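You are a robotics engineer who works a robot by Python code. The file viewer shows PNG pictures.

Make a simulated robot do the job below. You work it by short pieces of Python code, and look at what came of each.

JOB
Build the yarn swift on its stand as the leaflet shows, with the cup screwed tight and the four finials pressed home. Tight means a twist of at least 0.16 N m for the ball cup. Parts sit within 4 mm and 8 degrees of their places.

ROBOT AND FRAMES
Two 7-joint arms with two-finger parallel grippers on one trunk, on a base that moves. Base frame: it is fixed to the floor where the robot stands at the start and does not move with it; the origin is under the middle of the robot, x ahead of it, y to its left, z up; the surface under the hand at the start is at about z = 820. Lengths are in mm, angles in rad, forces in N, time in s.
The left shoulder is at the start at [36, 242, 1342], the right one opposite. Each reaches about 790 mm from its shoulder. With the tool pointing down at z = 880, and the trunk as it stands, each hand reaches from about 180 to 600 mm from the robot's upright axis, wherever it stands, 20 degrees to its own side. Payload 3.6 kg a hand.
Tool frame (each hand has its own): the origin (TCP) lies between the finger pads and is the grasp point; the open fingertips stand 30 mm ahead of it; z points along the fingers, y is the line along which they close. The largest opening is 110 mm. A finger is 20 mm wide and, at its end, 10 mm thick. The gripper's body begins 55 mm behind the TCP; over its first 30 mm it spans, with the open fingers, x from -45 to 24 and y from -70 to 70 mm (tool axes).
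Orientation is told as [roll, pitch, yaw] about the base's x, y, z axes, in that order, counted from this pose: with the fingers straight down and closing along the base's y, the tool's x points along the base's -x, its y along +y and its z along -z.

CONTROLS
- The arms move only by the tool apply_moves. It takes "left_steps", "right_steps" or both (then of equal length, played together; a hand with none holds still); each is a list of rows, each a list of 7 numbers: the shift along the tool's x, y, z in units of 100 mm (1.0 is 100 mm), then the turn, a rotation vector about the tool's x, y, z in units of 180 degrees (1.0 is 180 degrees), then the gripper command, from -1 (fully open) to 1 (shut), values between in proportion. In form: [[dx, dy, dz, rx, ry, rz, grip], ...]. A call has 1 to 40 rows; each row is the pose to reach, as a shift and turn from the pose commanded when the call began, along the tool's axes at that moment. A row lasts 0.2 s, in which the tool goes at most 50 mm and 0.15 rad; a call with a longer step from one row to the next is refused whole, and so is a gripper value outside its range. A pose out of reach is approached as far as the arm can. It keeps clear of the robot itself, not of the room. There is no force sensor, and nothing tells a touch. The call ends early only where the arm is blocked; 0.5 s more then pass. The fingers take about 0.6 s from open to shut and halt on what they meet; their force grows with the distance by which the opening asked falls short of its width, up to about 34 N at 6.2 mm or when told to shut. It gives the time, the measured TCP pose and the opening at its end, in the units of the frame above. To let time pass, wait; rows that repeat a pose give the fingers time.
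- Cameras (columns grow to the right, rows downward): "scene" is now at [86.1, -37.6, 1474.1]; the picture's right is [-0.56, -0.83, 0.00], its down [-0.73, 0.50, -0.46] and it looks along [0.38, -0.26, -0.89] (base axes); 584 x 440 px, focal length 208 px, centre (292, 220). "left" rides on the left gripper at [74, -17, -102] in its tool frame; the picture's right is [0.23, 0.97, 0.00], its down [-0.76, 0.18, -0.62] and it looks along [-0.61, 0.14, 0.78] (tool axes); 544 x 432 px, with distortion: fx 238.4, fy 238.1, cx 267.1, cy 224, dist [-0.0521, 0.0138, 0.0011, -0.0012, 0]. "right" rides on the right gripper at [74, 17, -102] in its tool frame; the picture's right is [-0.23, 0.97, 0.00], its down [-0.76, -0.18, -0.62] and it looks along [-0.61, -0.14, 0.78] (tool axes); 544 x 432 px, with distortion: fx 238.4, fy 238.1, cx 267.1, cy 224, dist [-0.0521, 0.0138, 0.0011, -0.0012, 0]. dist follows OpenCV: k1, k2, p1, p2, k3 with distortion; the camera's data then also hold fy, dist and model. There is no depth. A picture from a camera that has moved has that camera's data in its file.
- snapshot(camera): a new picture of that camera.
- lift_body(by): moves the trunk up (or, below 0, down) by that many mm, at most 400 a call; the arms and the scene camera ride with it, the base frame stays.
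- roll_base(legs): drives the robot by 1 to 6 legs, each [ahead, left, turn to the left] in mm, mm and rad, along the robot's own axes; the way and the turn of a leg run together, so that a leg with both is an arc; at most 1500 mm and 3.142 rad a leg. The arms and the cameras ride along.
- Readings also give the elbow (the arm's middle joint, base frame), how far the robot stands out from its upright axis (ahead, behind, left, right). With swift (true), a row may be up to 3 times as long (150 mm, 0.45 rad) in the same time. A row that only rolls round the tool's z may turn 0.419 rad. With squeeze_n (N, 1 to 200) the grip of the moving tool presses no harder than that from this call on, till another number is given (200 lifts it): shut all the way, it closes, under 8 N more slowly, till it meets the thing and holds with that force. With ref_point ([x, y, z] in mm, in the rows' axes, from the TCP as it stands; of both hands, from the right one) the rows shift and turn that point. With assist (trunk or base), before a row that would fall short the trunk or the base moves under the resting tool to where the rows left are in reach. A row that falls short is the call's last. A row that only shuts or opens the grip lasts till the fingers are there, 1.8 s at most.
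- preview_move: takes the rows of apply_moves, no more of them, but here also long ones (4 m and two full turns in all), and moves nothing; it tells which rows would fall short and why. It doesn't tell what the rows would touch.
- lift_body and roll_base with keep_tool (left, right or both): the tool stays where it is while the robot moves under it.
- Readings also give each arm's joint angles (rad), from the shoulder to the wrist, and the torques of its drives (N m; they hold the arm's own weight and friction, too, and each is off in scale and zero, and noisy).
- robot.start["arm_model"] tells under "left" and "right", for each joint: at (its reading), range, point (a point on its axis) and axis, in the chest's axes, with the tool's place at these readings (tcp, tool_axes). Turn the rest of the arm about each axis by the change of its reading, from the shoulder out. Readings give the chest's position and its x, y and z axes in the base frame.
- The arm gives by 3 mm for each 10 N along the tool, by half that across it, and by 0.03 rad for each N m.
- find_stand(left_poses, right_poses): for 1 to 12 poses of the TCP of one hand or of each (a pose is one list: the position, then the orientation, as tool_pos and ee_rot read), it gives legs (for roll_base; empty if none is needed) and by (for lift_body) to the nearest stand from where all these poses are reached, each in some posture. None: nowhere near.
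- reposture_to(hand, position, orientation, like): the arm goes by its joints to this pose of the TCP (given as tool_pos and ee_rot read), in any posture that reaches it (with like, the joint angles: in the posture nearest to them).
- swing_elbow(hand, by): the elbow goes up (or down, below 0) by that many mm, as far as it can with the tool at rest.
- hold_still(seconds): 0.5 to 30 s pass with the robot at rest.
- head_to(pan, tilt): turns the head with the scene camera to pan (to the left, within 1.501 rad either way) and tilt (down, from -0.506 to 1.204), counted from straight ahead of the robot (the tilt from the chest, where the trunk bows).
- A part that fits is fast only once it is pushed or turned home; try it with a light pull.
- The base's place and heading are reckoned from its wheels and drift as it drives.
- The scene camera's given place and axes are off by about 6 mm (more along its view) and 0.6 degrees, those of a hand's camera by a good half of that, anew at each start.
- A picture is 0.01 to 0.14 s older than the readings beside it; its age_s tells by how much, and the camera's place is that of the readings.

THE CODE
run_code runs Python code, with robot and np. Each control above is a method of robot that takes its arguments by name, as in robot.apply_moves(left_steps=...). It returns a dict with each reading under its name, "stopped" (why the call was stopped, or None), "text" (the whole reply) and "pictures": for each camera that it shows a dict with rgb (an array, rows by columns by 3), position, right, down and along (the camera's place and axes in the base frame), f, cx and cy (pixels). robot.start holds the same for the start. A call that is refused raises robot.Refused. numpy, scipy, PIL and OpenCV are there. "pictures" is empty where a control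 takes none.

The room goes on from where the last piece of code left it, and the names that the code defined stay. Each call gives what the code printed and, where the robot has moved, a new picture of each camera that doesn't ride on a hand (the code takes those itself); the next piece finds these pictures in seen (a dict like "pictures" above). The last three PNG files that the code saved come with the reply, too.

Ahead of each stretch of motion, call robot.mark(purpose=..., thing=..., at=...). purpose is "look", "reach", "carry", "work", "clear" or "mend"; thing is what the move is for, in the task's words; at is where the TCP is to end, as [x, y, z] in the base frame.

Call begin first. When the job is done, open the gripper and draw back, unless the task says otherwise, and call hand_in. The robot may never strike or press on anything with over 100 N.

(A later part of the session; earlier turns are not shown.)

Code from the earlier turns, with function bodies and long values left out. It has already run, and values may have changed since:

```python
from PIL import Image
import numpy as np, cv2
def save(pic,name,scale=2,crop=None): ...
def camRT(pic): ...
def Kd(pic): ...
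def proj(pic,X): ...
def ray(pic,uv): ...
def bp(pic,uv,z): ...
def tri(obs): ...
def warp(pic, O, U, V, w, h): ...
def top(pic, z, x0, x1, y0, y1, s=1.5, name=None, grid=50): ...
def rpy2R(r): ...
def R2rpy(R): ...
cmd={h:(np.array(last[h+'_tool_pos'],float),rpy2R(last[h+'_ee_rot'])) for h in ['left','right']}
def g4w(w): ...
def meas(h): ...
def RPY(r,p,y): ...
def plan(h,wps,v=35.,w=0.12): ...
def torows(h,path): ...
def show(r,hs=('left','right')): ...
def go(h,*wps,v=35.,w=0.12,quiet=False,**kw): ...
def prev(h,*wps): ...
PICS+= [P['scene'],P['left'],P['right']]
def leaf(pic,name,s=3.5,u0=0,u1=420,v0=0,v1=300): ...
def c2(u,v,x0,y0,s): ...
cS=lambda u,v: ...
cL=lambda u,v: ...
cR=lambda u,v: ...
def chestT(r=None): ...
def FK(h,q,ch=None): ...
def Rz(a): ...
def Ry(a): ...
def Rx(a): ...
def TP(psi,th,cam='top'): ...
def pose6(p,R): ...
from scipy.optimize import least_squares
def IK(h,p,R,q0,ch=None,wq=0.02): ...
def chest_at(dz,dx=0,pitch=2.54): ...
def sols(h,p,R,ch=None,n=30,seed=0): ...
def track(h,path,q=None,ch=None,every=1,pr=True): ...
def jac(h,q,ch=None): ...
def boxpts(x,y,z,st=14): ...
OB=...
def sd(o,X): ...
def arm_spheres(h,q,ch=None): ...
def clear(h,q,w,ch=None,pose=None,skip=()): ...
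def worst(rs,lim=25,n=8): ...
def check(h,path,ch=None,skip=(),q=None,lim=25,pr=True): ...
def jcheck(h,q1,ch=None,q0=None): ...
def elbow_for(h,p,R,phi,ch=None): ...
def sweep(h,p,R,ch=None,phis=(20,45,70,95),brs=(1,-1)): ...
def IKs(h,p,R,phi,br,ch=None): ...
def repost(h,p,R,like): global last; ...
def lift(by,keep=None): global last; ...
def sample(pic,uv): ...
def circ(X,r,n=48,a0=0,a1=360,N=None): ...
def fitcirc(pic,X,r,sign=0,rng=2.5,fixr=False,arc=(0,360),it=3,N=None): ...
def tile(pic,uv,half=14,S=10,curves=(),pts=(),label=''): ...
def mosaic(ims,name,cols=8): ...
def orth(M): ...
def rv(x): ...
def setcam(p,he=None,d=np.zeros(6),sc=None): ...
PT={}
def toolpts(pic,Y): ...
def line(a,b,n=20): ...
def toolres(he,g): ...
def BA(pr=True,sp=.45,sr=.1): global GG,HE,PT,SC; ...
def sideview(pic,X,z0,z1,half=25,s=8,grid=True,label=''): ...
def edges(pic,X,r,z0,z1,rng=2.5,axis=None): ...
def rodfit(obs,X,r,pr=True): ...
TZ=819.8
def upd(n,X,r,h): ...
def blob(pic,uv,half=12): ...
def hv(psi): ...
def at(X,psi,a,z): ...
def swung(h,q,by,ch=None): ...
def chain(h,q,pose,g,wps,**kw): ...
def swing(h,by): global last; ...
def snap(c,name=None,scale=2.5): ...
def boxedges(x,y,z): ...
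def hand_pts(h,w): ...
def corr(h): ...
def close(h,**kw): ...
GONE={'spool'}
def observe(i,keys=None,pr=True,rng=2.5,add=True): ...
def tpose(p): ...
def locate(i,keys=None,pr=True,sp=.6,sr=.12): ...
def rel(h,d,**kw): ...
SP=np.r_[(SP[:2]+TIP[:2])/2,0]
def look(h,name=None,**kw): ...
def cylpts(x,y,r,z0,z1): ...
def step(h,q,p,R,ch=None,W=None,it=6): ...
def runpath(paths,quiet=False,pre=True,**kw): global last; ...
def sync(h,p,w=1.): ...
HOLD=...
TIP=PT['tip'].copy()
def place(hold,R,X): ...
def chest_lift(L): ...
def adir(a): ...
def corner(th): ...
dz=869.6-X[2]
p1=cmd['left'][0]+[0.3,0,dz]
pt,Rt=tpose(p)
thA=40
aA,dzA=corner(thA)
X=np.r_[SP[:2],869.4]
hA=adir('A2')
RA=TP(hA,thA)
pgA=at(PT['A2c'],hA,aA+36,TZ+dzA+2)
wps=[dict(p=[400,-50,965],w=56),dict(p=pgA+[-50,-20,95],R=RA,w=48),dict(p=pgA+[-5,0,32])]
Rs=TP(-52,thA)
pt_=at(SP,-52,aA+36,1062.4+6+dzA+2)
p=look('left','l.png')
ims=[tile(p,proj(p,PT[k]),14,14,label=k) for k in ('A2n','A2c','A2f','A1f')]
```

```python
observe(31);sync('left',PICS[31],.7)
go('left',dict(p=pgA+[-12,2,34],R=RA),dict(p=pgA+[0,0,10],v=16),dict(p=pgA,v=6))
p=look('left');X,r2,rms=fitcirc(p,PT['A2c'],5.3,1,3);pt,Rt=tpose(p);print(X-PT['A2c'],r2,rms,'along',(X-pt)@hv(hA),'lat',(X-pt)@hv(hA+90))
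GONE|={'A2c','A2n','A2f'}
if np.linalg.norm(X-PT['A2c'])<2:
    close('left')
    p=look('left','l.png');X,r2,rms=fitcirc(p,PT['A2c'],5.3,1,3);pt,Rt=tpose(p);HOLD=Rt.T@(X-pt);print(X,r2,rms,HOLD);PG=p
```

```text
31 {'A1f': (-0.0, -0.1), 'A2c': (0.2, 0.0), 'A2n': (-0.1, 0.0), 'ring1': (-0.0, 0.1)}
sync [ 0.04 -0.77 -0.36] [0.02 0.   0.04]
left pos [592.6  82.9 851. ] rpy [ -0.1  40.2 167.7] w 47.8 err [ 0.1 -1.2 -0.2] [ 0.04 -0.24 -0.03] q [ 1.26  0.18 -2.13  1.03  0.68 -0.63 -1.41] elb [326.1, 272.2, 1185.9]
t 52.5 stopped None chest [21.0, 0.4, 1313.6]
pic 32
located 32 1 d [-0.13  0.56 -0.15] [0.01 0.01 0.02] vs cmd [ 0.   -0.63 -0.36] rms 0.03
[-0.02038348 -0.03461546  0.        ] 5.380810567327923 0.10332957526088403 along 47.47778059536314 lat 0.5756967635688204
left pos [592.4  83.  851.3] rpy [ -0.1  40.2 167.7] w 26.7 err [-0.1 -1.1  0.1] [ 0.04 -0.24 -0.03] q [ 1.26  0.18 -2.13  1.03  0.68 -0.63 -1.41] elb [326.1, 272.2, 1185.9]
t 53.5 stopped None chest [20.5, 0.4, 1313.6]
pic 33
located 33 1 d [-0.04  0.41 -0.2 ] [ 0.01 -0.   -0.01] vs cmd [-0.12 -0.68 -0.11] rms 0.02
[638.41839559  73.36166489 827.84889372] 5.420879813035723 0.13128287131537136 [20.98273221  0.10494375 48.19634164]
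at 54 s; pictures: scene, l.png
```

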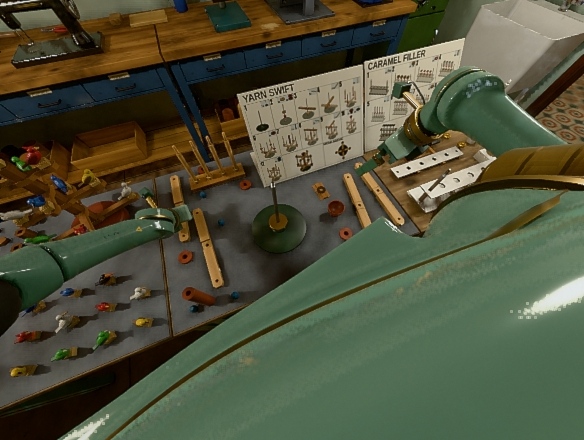

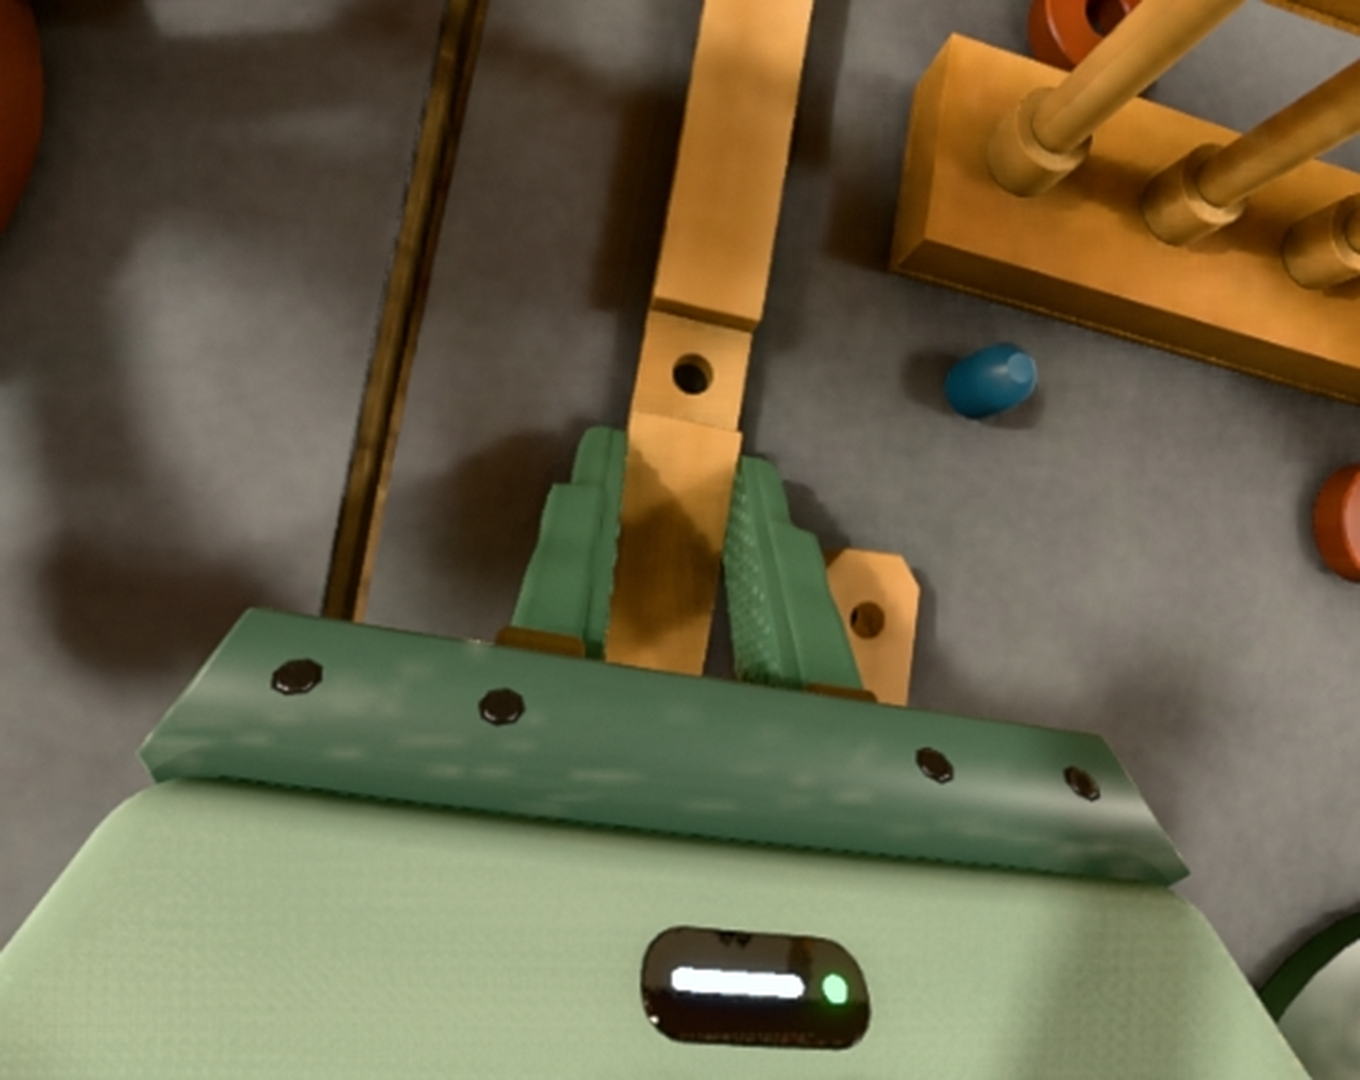

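```python
del OB['A2']
def armmodel(kind):
    """outline in the arm's frame: origin at the top of the centre hole, x along it"""
    zt=8 if kind=='A' else 0
    L=[line([14.4,s*14,zt],[135,s*14,zt],40) for s in (-1,1)]+[line([-14.4,s*14,zt],[-135,s*14,zt],40) for s in (-1,1)]+[line([s*14.4,-14,zt],[s*14.4,14,zt],10) for s in (-1,1)]
    return np.concatenate(L+[circ([0,0,0],5.3,24)[0],circ([125,0,zt],4.4,20)[0],circ([-125,0,zt],4.4,20)[0]])
HR=Rt.T@Rz(hA)   # the arm's axes in the tool
def held(p,Y,hold=None,hr=None):
    pt,Rt=tpose(p);return (np.array(Y,float)@(HR if hr is None else hr).T+(HOLD if hold is None else hold))@Rt.T+pt
def overlay(p,curves,name=None,S=2.5,crop=None):
    im=cv2.resize(np.asarray(p['rgb']).astype(np.uint8),None,fx=S,fy=S,interpolation=cv2.INTER_CUBIC)
    cols=[(0,255,0),(0,255,255),(255,0,255),(255,255,255),(80,140,255)]
    for i,c in enumerate(curves):
        c=np.array(c).reshape(-1,3);c=c[(c-p['position'])@p['along']>10]
        if len(c)==0: continue
        for q in (proj(p,c)+.5)*S-.5:
            if abs(q).max()<1e4: cv2.circle(im,(int(round(q[0])),int(round(q[1]))),1,cols[i%5],-1)
    if crop: im=im[int(crop[1]*S):int(crop[3]*S),int(crop[0]*S):int(crop[2]*S)]
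    if name: Image.fromarray(im).save(name)
    return im
robot.mark(purpose='carry',thing='lower crossarm with the notch up',at=list(map(float,pt_-[0,0,199])))
go('left',dict(p=pgA+[0,0,12],v=8),dict(p=pgA+[-15,3,70],v=25))
p=look('left')
mosaic([overlay(q_,[held(q_,armmodel('A'))],S=4,crop=(200,0,370,280)) for q_ in (PG,p)],'m.png')
```

```text
left pos [576.7  86.9 921. ] rpy [ -0.1  40.  167.7] w 26.7 err [-0.8 -0.2 -0.2] [ 0.03 -0.06 -0.06] q [ 1.42  0.31 -2.1   1.37  0.78 -0.83 -1.35] elb [337.5, 314.3, 1235.7]
t 55.0 stopped None chest [20.9, 0.5, 1313.5]
pic 34
located 34 1 d [ 0.62 -0.07  0.14] [-0.03 -0.04  0.11] vs cmd [-0.15 -0.26 -0.07] rms 0.06
at 55 s; pictures: scene, m.png
```

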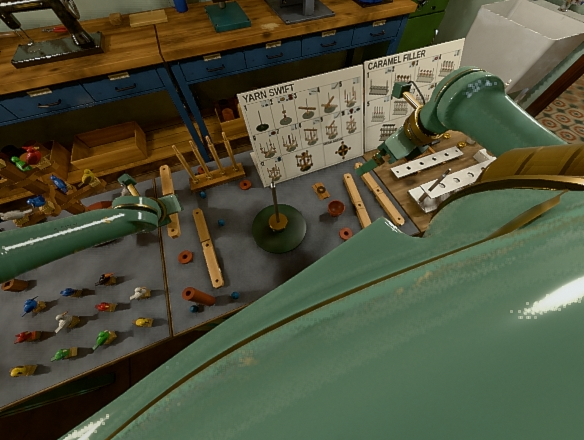

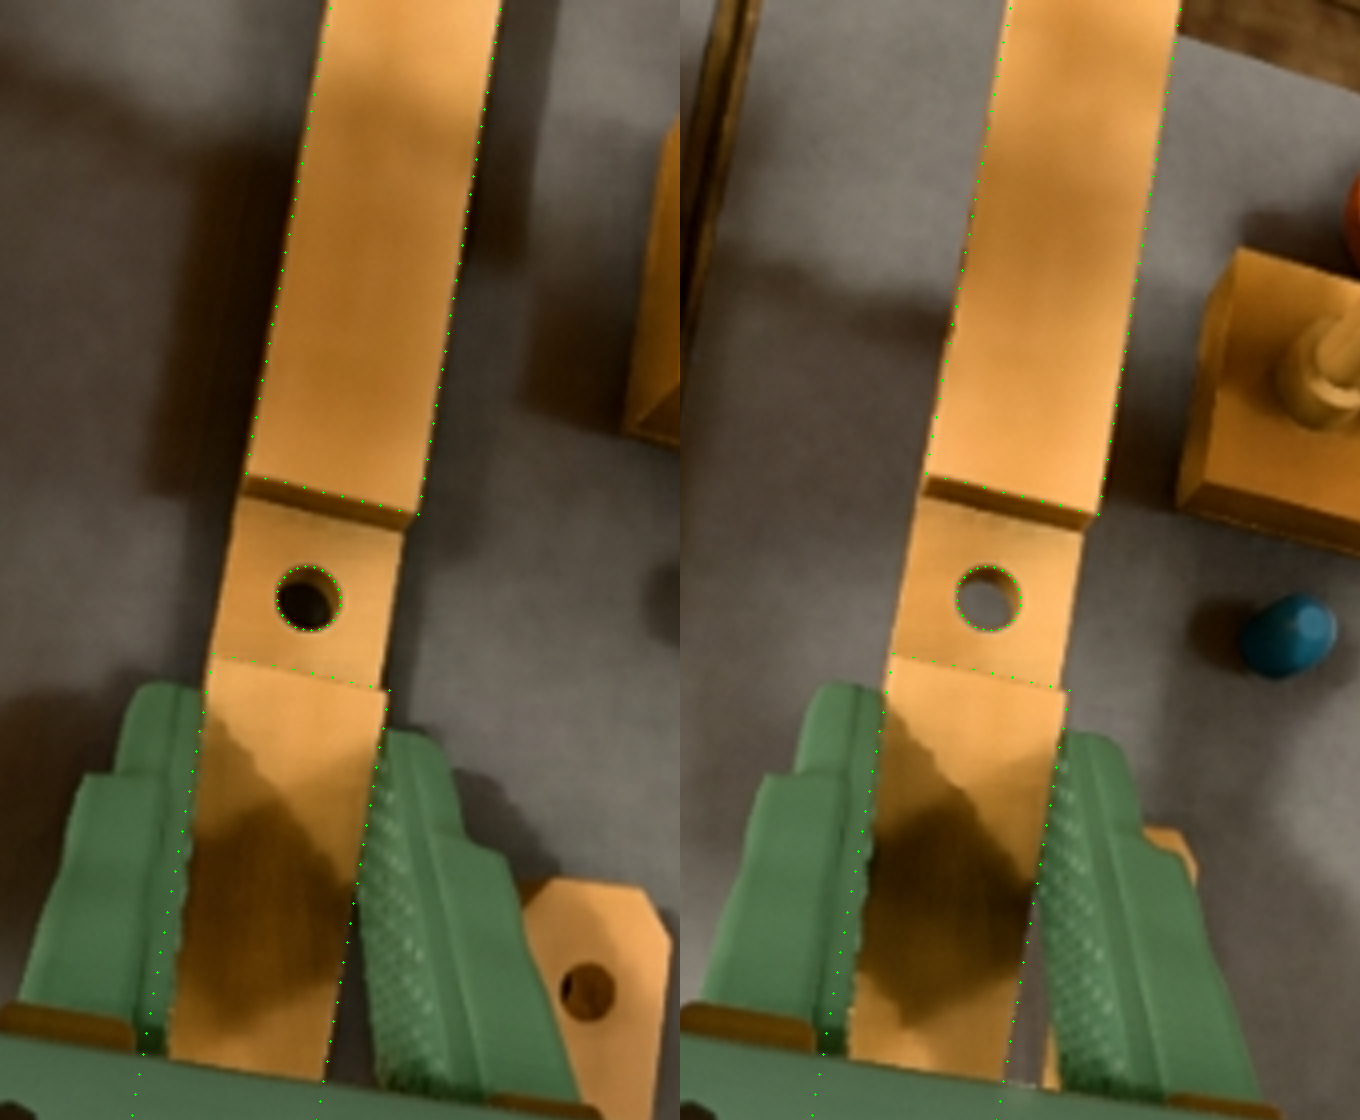

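```python
def check_held(h,path,Y,skip=(),lim=25):
    rs=[]
    for p,R,g in path:
        X=Y@R.T+p;rs.append({('held',n):sd(o,X).min() for n,o in OB.items() if n not in skip})
    worst(rs,lim)
ARMBOX=boxpts((-142,142),(-14,14),(-8,8),12)
Rs=Rz(-52)@HR.T
ptop=place(HOLD,Rs,TIP+[0,0,8+6])
Rm=Rz(-25)@HR.T
wps=[dict(p=[510,75,1060]),dict(p=[430,-5,1115],R=Rm),dict(p=ptop+[6,25,12],R=Rs),dict(p=ptop+[0,4,4],v=20),dict(p=ptop,v=8)]
path=plan('left',wps);check('left',path);check_held('left',path,ARMBOX@HR.T+HOLD)
go('left',*wps)
p=look('left');pt,Rt=tpose(p);X=pt+Rt@HOLD;print(X-TIP)
s_=look('scene') if False else snap('scene')
def locate_scene(i):
    p=PICS[i];p['d']=np.zeros(6);setcam(p);o=observe(i,pr=False,add=False);ks=list(o)
    X=np.array([PT[k] for k in ks]);uv=np.array([o[k] for k in ks])
    def f(d):
        setcam(p,d=d*[1,1,1,.01,.01,.01]);e=(proj(p,X)-uv).ravel()/.2
        return np.r_[e/(1+(e/3)**2)**.25,d[:3]/1.5,d[3:]/100/np.radians(.2)]
    s=least_squares(f,np.zeros(6));p['d']=s.x*[1,1,1,.01,.01,.01];setcam(p,d=p['d']);print('scene',i,len(ks),np.round(p['d'][:3],1));return p
def scene():
    snap('scene');return locate_scene(len(PICS)-1)
locate_scene(len(PICS)-1)
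mosaic([tile(p,proj(p,X),16,25,[circ(X,5.3)[0],circ(TIP,3)[0]]),tile(s_,proj(s_,X),80,5,[held(p,armmodel('A'))])],'m.png')
```

```text
rows 16 ikerr 0.0 margin [1.14 0.43 0.49 0.38 1.67 1.52 1.57] min|j6| 0.93 qend [ 1.73  0.03 -1.88  2.03  1.12 -1.19 -1.41] elbow [ 352.  224. 1337.]
  clear: []
  clear: [(('held', 'spindle'), 6, 15)]
left pos [ 343.1 -134.1 1100.4] rpy [ -0.1  40.2 127.7] w 26.7 err [-1.3  0.   0.8] [ 0.04  0.04 -0.18] q [ 1.78  0.02 -1.91  2.03  1.11 -1.15 -1.39] elb [351.7, 221.3, 1346.2]
t 58.5 stopped None chest [20.9, -0.3, 1313.6]
pic 35
located 35 10 d [-0.28  0.1  -0.67] [ 0.04  0.01 -0.06] vs cmd [-1.57  0.14  0.11] rms 0.12
[-1.74450477  0.0463128  14.03358391]
pic 36
scene 36 11 [-0.4 -0.2 -0.1]
at 58 s; pictures: scene, m.png
```

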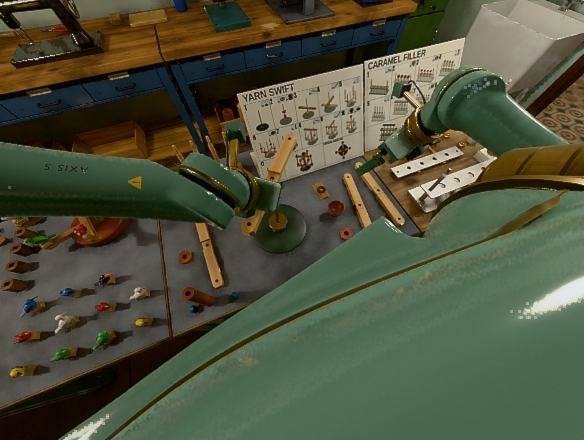

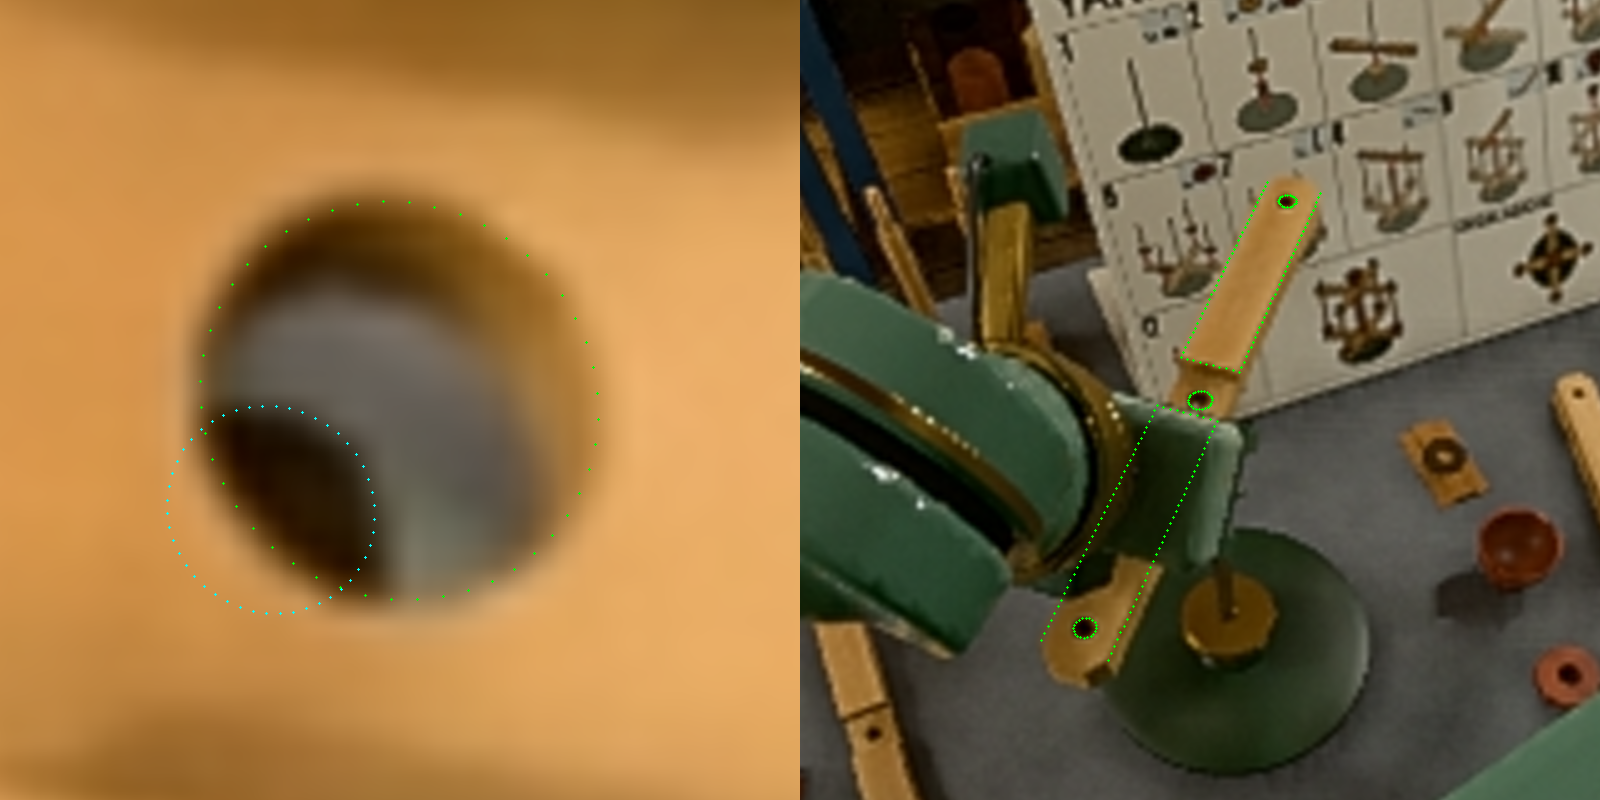

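```python
def thread(h,X,slow=26):
    d=np.r_[(TIP-X)[:2],0];print('corr',np.round(d,2))
    go(h,rel(h,d+[0,0,-3]),rel(h,d+[0,0,-slow],v=7))
thread('left',X,32)
p=look('left');pt,Rt=tpose(p);X=pt+Rt@HOLD;print(X-TIP)
s_=scene()
mosaic([tile(p,proj(p,X),40,10,[held(p,armmodel('A'))]),tile(s_,proj(s_,X),80,5,[held(p,armmodel('A'))])],'m.png')
```

```text
corr [ 1.74 -0.05  0.  ]
left pos [ 345.2 -134.9 1066.6] rpy [ -0.1  40.2 127.7] w 26.7 err [-0.9 -0.7 -1. ] [ 0.04  0.04 -0.18] q [ 1.7   0.01 -1.96  2.    1.02 -1.14 -1.38] elb [353.5, 217.2, 1321.9]
t 60.0 stopped None chest [20.7, -0.1, 1313.6]
pic 37
located 37 10 d [-0.28  0.69  0.84] [-0.04 -0.05  0.03] vs cmd [-1.2  -0.02 -0.18] rms 0.14
[  0.44792868  -0.1455192  -18.18117517]
pic 38
scene 38 11 [-0.3 -0.2  0.1]
at 60 s; pictures: scene, m.png
```

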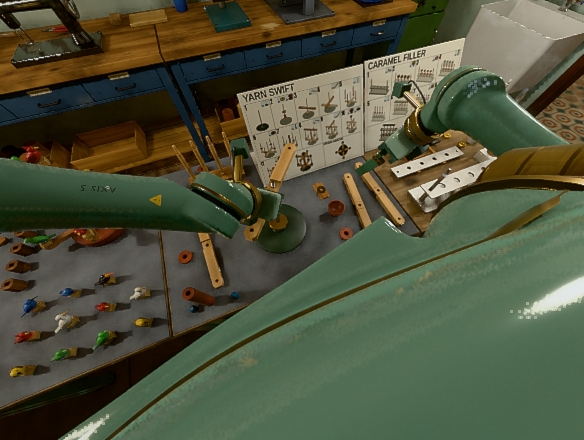

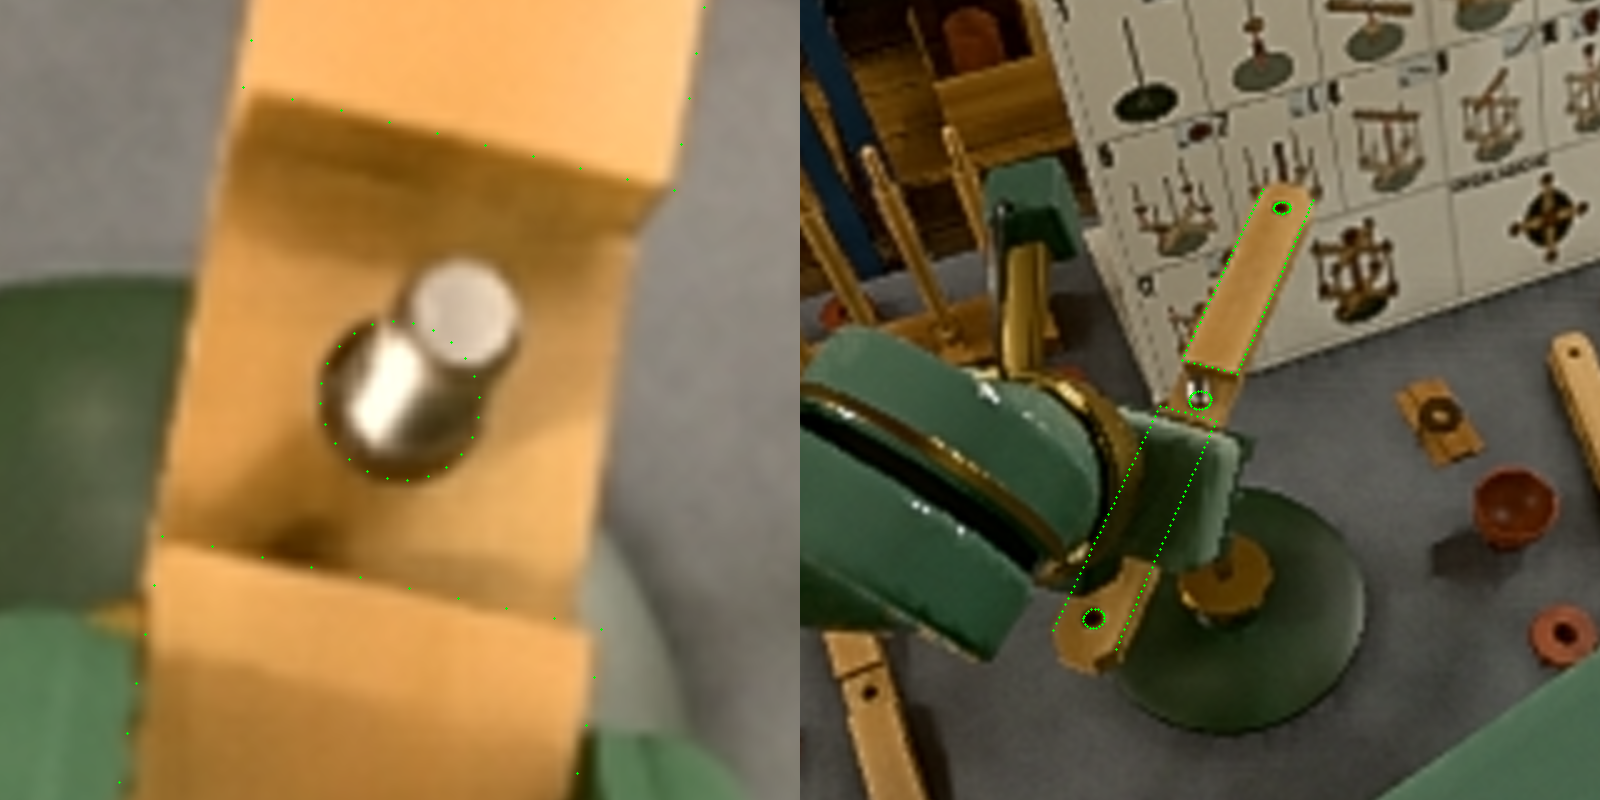

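```python
p1=cmd['left'][0]+[-.8,-.2,877.8-X[2]]
go('left',rel('left',[-.3,0,-20],v=12),dict(p=p1+[0,0,10],v=25),dict(p=p1,v=6))
p=look('left');pt,Rt=tpose(p);X=pt+Rt@HOLD;print(X-SP)
s_=scene();PA=held(p,armmodel('A'))
ims=[tile(p,proj(p,X),40,10,[PA]),tile(s_,proj(s_,X),50,8,[PA])]
mosaic(ims,'m.png')
```

```text
left pos [ 345.1 -133.   902.5] rpy [  0.   40.2 127.7] w 26.7 err [-0.2  1.4  1.3] [-0.02  0.11 -0.25] q [ 1.3  -0.04 -2.16  1.66  0.57 -0.98 -1.37] elb [330.5, 202.8, 1196.0]
t 62.5 stopped None chest [20.9, -0.3, 1313.6]
pic 39
located 39 2 d [ 0.2   0.14 -0.42] [ 0.12 -0.02  0.05] vs cmd [-0.03  1.53  0.85] rms 0.04
[  0.55775458   1.03597451 878.71732762]
pic 40
scene 40 11 [-0.4 -0.2 -0.1]
at 62 s; pictures: scene, m.png
```

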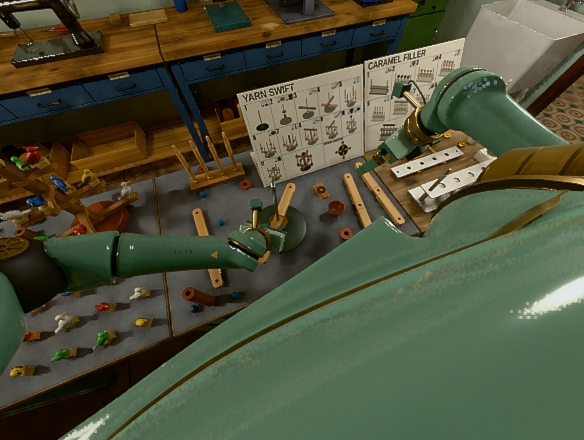

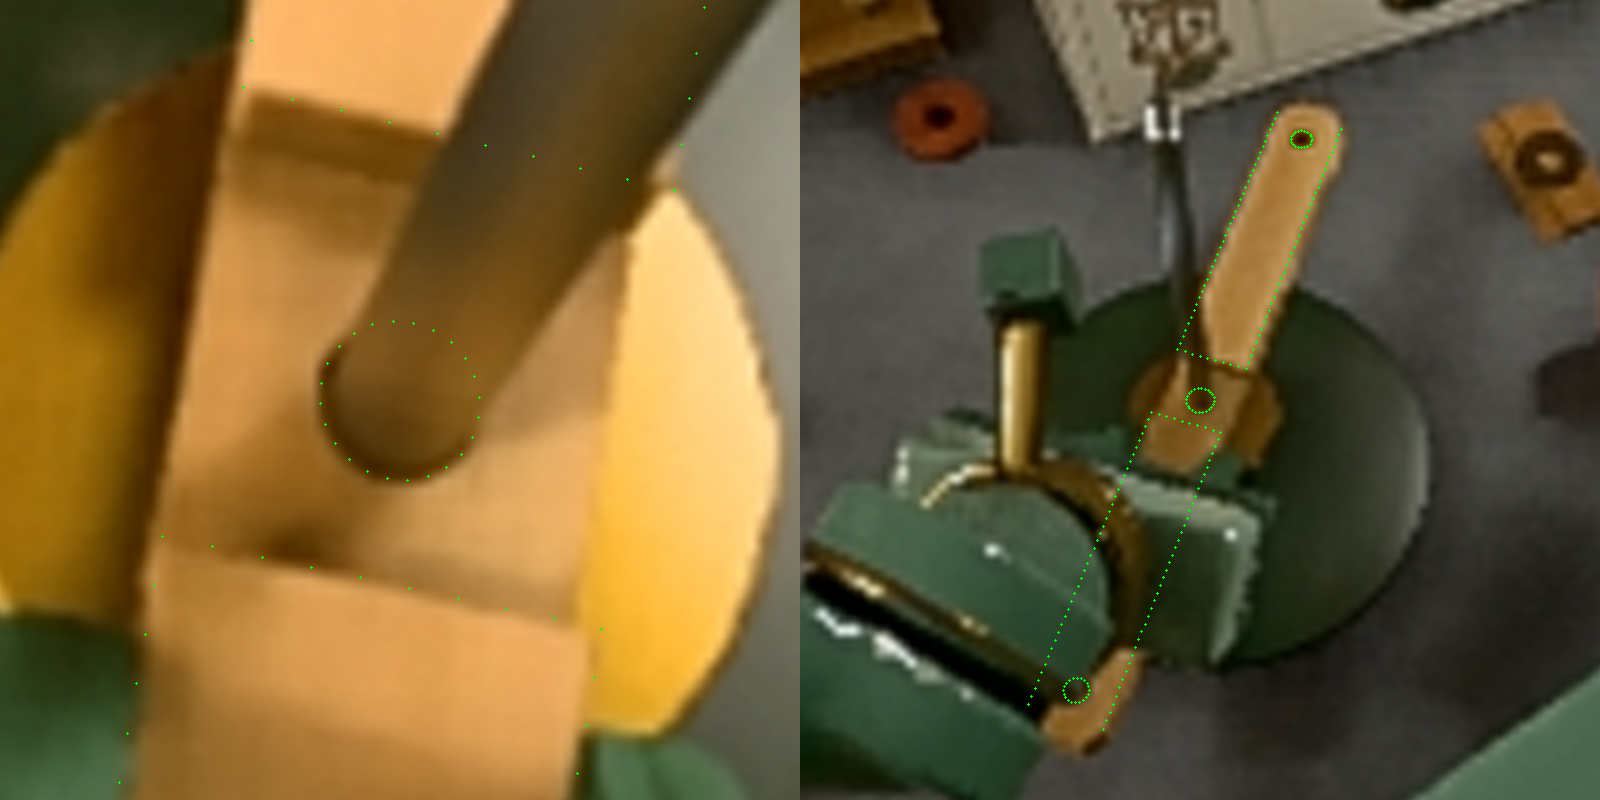

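```python
robot.mark(purpose='clear',thing='lower crossarm with the notch up',at=list(map(float,p1+[0,0,125])))
go('left',dict(w=46,n=2),dict(p=p1+[-3,4,45],v=20))
OB['LA']=('cap',(SP+hv(-52)*125)[:2],(SP-hv(-52)*125)[:2],17,869,886)
r=lift(80,'right')
cmd['right']=meas('right')
thB=38;aB,dzB=corner(thB);hB=adir('B1');RB=TP(hB,thB);pgB=at(PT['B1c'],hB,aB+42,TZ+dzB+2)
wr=[dict(p=pgB+[10,0,100],R=RB,w=50),dict(p=pgB+[0,0,45],v=25)]
wl=[dict(p=[360,-70,1030]),dict(p=[420,45,1010],R=TP(-55,48))]
check('right',plan('right',wr+[dict(p=pgB)]),lim=40);check('left',plan('left',wl),lim=40)
robot.mark(purpose='reach',thing='lower crossarm with the notch down',at=list(map(float,pgB)))
runpath({'right':plan('right',wr),'left':plan('left',wl)})
pl=look('left','l.png');p=look('right','r.png')
```

```text
left pos [ 341.6 -131.   946.8] rpy [  0.   40.2 127.7] w 46.2 err [-0.7 -0.6  0.6] [-0.02  0.11 -0.25] q [ 1.4  -0.02 -2.12  1.8   0.68 -1.06 -1.35] elb [342.9, 214.8, 1226.7]
t 64.0 stopped None chest [20.9, -0.3, 1313.6]
left pos [ 341.6 -130.1 1026.4] rpy [  0.   40.2 127.7] w 46.2 err [0. 0. 0.] [0. 0. 0.] q [ 1.4  -0.02 -2.14  1.77  0.68 -1.   -1.36] elb [331.7, 209.2, 1314.6]
right pos [ 289.4 -430.6 1068.5] rpy [  -0.2   25.1 -169.9] w 110.2 err [-0.6 -0.6 -1.5] [ 0.17 -0.07  0.19] q [-0.62  0.8   0.52  2.25  1.39 -1.54 -2.68] elb [-73.9, -474.9, 1208.2]
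t 65.9 stopped None chest [8.8, -0.6, 1392.8]
[[0.9997, 0.0, -0.0261], [0.0, 1.0, 0.0002], [0.0261, -0.0002, 0.9997]] [397.0, 270.0, 305.0, 546.0] [-507.0, 257.0]
  rows 11 ikerr 0.0 margin [0.47 0.65 2.08 0.25 1.63 1.39 0.35] min|j6| 0.65 qend [-0.6   0.26  0.21  1.77  0.24 -0.65 -2.54] elbow [-125. -327. 1133.]
  clear: [(('fing', 'table'), 2, 10), (('fing', 'B1'), 8, 10), (('fing', 'ring3'), 28, 10), (('fing', 'cup'), 31, 9), (('body', 'B1'), 31, 10)]
  rows 6 ikerr 0.0 margin [1.56 0.48 0.43 0.61 2.22 1.88 1.32] min|j6| 0.5 qend [ 1.32  0.58 -2.1   1.84  0.19 -0.5  -1.68] elbow [ 288.  392. 1303.]
  clear: [(('fing', 'spindle'), 38, 0)]
right pos [ 237.5 -423.1  897.3] rpy [  0.5  38.2 156.9] w 49.9 err [2.  0.1 0.7] [-0.44  0.01 -0.32] q [-0.65  0.22  0.28  1.96  0.34 -0.81 -2.57] elb [-138.1, -318.9, 1139.7]
left pos [ 420.5   46.1 1011.3] rpy [ -0.1  48.  125. ] w 46.2 err [0.5 1.1 1.3] [ 0.03 -0.07  0.1 ] q [ 1.38  0.55 -2.19  1.84  0.09 -0.51 -1.51] elb [296.9, 386.1, 1316.2]
t 68.2 stopped None chest [8.8, -0.6, 1393.2]
pic 41
located 41 10 d [-0.97 -0.69 -1.49] [ 0.05  0.04 -0.01] vs cmd [-0.47  0.41 -0.19] rms 0.26
pic 42
located 42 3 d [-0.71  0.12 -0.28] [-0.01  0.03  0.06] vs cmd [1.26 0.27 0.42] rms 0.08
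at 68 s; pictures: scene, l.png, r.png
```

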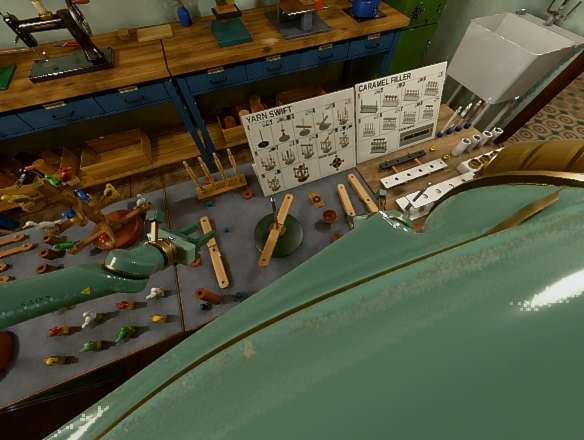

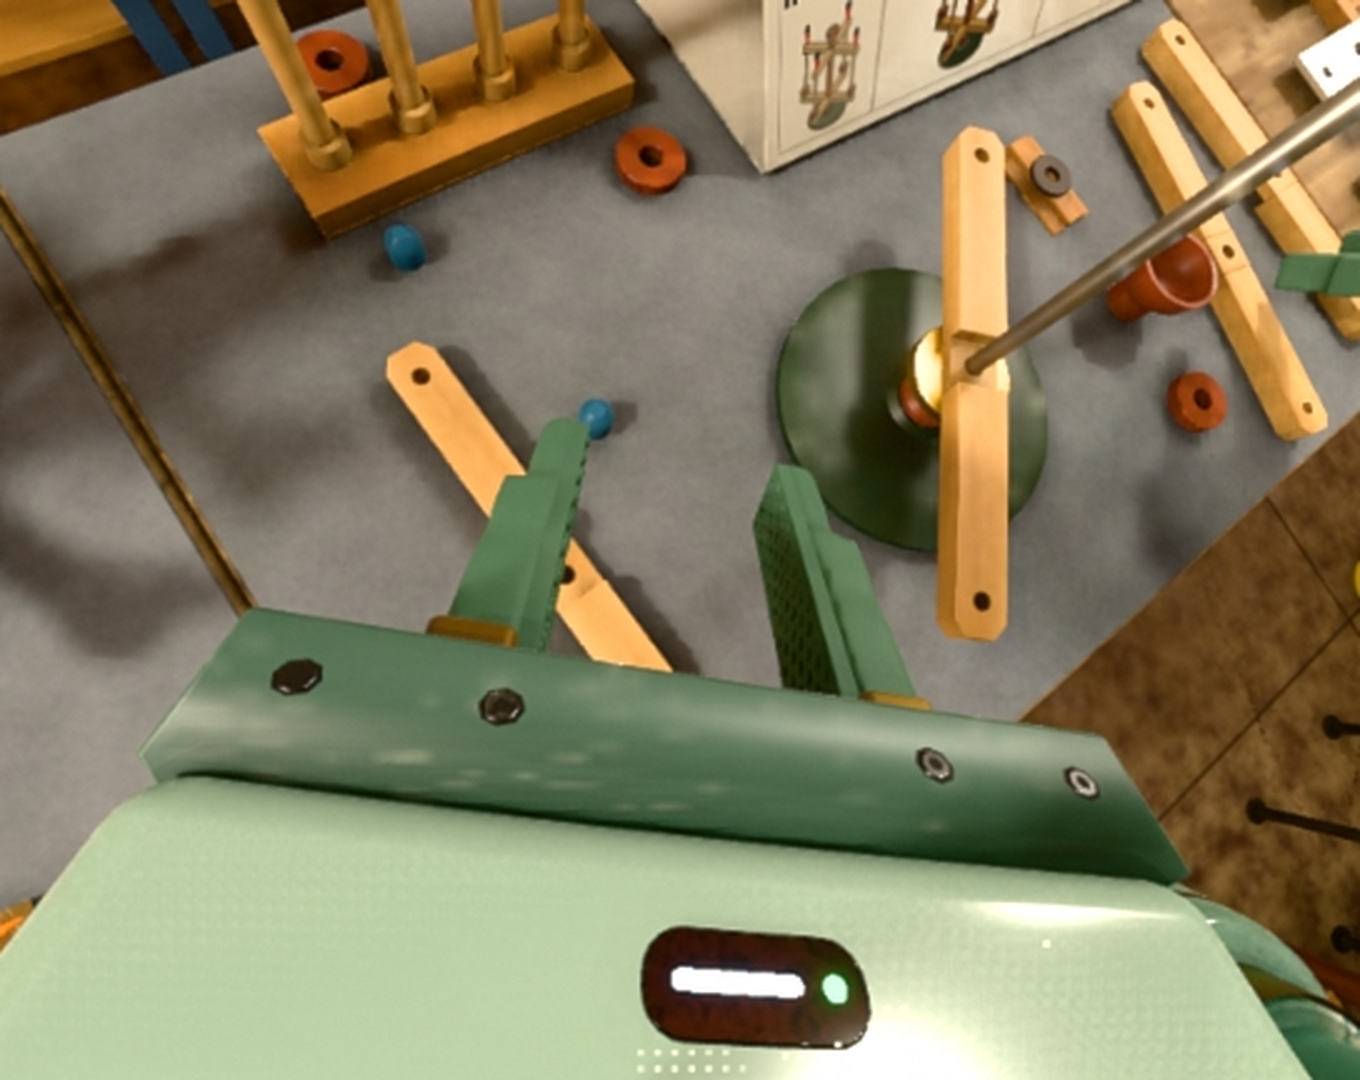

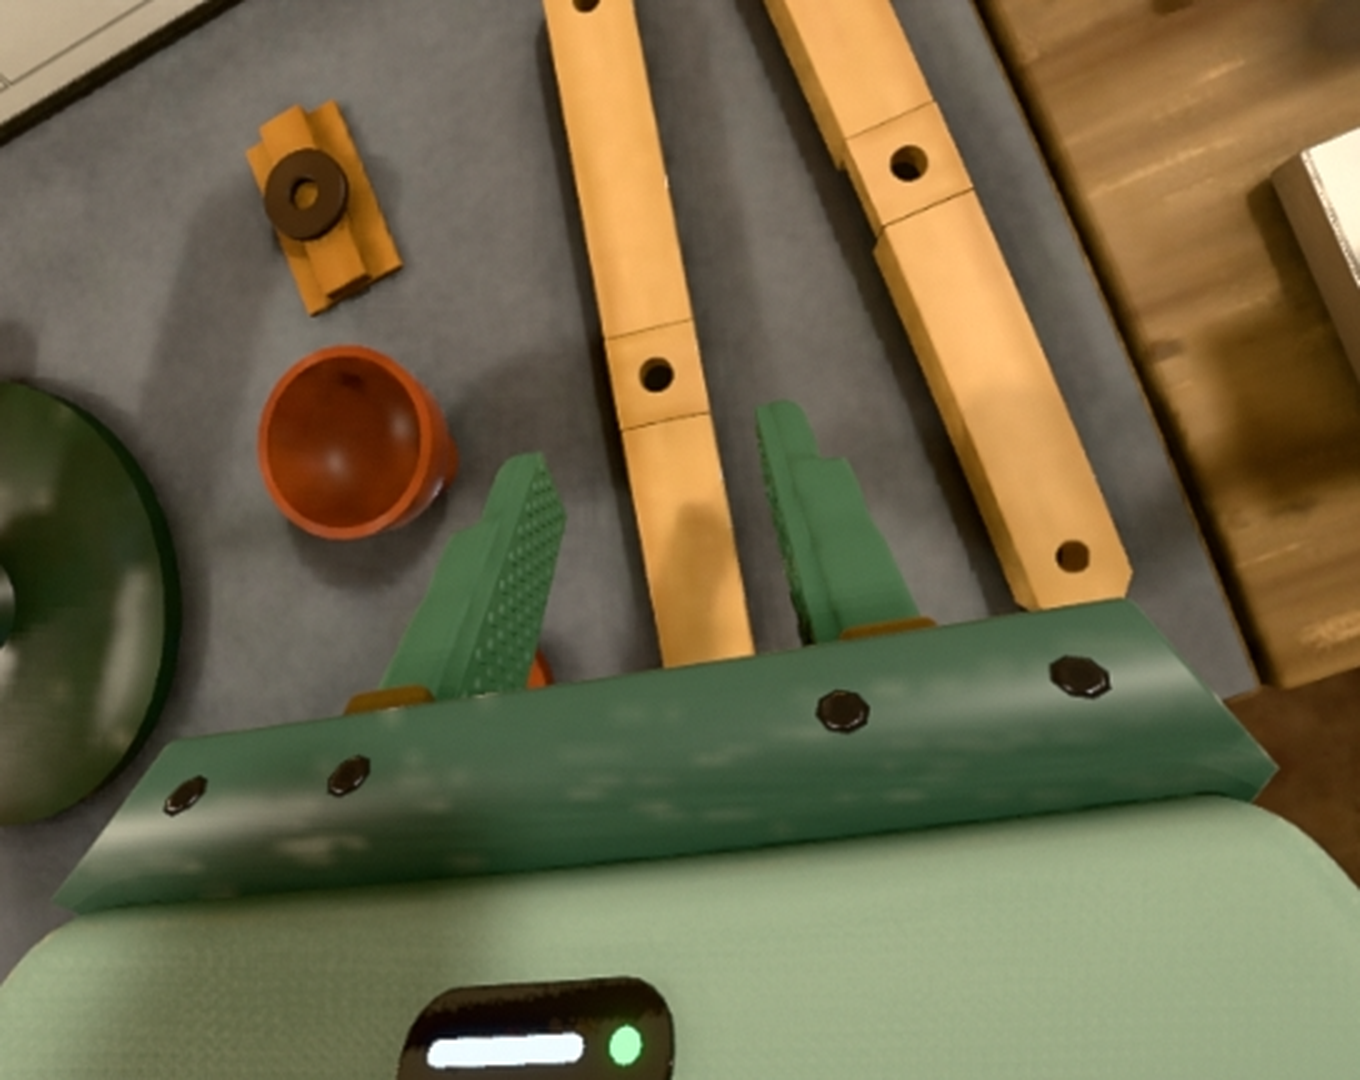

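```python
observe(42,rng=3);o=observe(41,[k for k in PT if k not in ('A1c','B2c','B2n')])
s_=scene()
def armends(pics,psi,z,r=4.4,L=125):
    out=[]
    for sg in (1,-1):
        ob=[]
        for p in pics:
            X,r2,rms=fitcirc(p,SP+hv(psi)*L*sg+[0,0,z],r,1,3);ob.append((p,proj(p,X)));print('  ',np.round(X,2),round(r2,2),round(rms,2))
        out.append(tri(ob)[0] if len(ob)>1 else X)
    u=out[0]-out[1];print('ends',np.round(out,2),'mid-SP',np.round((out[0]+out[1])/2-SP,2),'len',round(np.linalg.norm(u),1),'psi',round(np.degrees(np.arctan2(u[1],u[0])),2));return out
BA(1,sp=.6,sr=.12)
E=armends([PICS[41],s_],-52,885.6)
sync('right',PICS[42],.8)
hB=adir('B1');RB=TP(hB,thB);pgB=at(PT['B1c'],hB,aB+42,TZ+dzB+2)
go('right',dict(p=pgB+[0,0,10],R=RB,v=16),dict(p=pgB,v=6))
p=look('right');X,r2,rms=fitcirc(p,PT['B1c'],5.3,1,3);pt,Rt=tpose(p);print(X-PT['B1c'],r2,rms,'along',(X-pt)@hv(hB),'lat',(X-pt)@hv(hB+90))
GONE|={'B1c','B1n','B1f'}
if np.linalg.norm(X-PT['B1c'])<2:
    close('right')
    p=look('right');X,r2,rms=fitcirc(p,PT['B1c'],5.3,1,3);pt,Rt=tpose(p);HOLD=Rt.T@(X-pt);print(X,r2,rms,HOLD);PG=p;HR=Rt.T@Rz(hB)
    overlay(p,[held(p,armmodel('B'))],'m.png',S=4,crop=(170,0,370,280))
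```

```text
42 {'B1c': (-0.0, -0.2), 'B2c': (-0.1, 0.0), 'B2n': (-0.0, 0.1)}
41 {'A1f': (-0.3, -0.0), 'B1c': (0.2, 0.2), 'B1f': (-0.0, 0.1), 'B1n': (-0.1, 0.1), 'B2f': (-0.1, 0.1), 'cup': (-0.0, -1.1), 'ring1': (0.1, -0.0), 'ring3': (0.0, -0.0), 'ring4': (-0.1, 0.0), 'washer': (0.2, -0.2)}
pic 43
scene 43 8 [-0.1  0.1  0.1]
cost 64.4 n 128 geom [-0.7  0.8 -0.1 -0.6  3.1  1.7 -2.2] toolres 3.4
left [  77.06  -19.28 -102.99] [-0.23 -0.28  0.09] sd [0.47 0.2  0.74] [0.06 0.05 0.05]
right [ 69.93  19.66 -97.32] [-0.44  0.04 -0.24] sd [0.49 0.26 0.71] [0.09 0.09 0.07]
scene [ 0.4 -2.6  3.3] [ 0.47 -0.29  0.29]
1 left 11 rms 0.09 max 0.22 [ 0.3  0.4 -0.1] [ 0.1  -0.05  0.1 ]
2 right 6 rms 0.08 max 0.15 [-0.   0.3  0.2] [0.01 0.03 0.01]
5 right 6 rms 0.06 max 0.13 [ 0.2 -0.7  0.3] [-0.09 -0.05  0.01]
6 left 14 rms 0.08 max 0.22 [-0.1 -0.1 -0.3] [ 0.12 -0.01 -0.07]
7 scene 14 rms 0.07 max 0.2 [-0.1 -0.2 -0. ] [ 0.   -0.03 -0.  ]
8 left 10 rms 0.1 max 0.2 [ 1.3 -1.1  0.6] [-0.03  0.04 -0.08]
9 right 6 rms 0.07 max 0.13 [ 0.3  0.1 -0.2] [ 0.   -0.08 -0.07]
10 scene 14 rms 0.1 max 0.23 [ 0.2  0.  -0.1] [ 0.   -0.04 -0.01]
14 left 2 rms 0.04 max 0.06 [0.6 0.6 0.3] [ 0.02 -0.05  0.11]
16 left 1 rms 0.01 max 0.02 [-0.1  0.2 -0.1] [0.01 0.01 0.  ]
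18 left 14 rms 0.11 max 0.42 [-0.8  0.5  0.5] [ 0.04 -0.04  0.  ]
21 left 4 rms 0.04 max 0.05 [-0.3  0.8 -0.7] [0.09 0.06 0.06]
23 left 4 rms 0.08 max 0.15 [-0.4 -0.1  0.3] [-0.04 -0.   -0.02]
24 left 5 rms 0.06 max 0.16 [ 0.5 -1.   0.8] [-0.05 -0.07 -0.07]
31 left 4 rms 0.05 max 0.11 [-0.3  0.7 -0. ] [0.01 0.02 0.11]
41 left 10 rms 0.1 max 0.21 [-0.6 -0.7 -1.2] [ 0.05  0.06 -0.03]
42 right 3 rms 0.05 max 0.12 [-0.6  0.2 -0.2] [-0.01  0.03  0.04]
   [ 450.3  -269.57  885.6 ] 4.42 0.11
   [ 450.04 -269.8   885.6 ] 4.09 0.07
   [296.97 -72.35 885.6 ] 4.6 0.11
   [298.31 -73.3  885.6 ] 3.21 0.04
ends [[ 450.29 -269.95  885.28]
 [ 297.62  -72.65  886.28]] mid-SP [  0.44  -0.14 885.78] len 249.5 psi -52.27
sync [1.09 0.27 0.44] [-0.35  0.03 -0.23]
right pos [ 236.5 -423.   852.1] rpy [ -0.3  37.6 156.5] w 49.9 err [0.6 0.2 0.5] [ 0.39  0.22 -0.12] q [-0.6   0.26  0.21  1.77  0.25 -0.66 -2.54] elb [-124.2, -328.9, 1132.0]
t 69.5 stopped None chest [8.8, -0.5, 1393.1]
pic 44
located 44 4 d [-0.55 -0.02  0.02] [-0.05 -0.04 -0.05] vs cmd [0.09 0.23 0.52] rms 0.05
[0.01993919 0.02120076 0.        ] 5.444944220561816 0.10287115849737102 along 52.60443918797789 lat -0.21850426351512278
right pos [ 235.6 -422.7  851.8] rpy [ -0.2  37.8 156.6] w 27.1 err [-0.3  0.5  0.2] [ 0.26  0.15 -0.08] q [-0.6   0.26  0.21  1.77  0.25 -0.66 -2.54] elb [-124.2, -328.9, 1132.0]
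t 70.1 stopped None chest [8.7, -0.3, 1393.2]
pic 45
located 45 3 d [ 0.66 -0.49  0.68] [-0.02 -0.06 -0.05] vs cmd [0.4  0.06 0.89] rms 0.03
[ 284.43350756 -443.63787035  835.55468897] 5.436746304225164 0.10602191236967416 [30.96438035 -0.18632158 45.46551235]
at 70 s; pictures: scene, m.png
```

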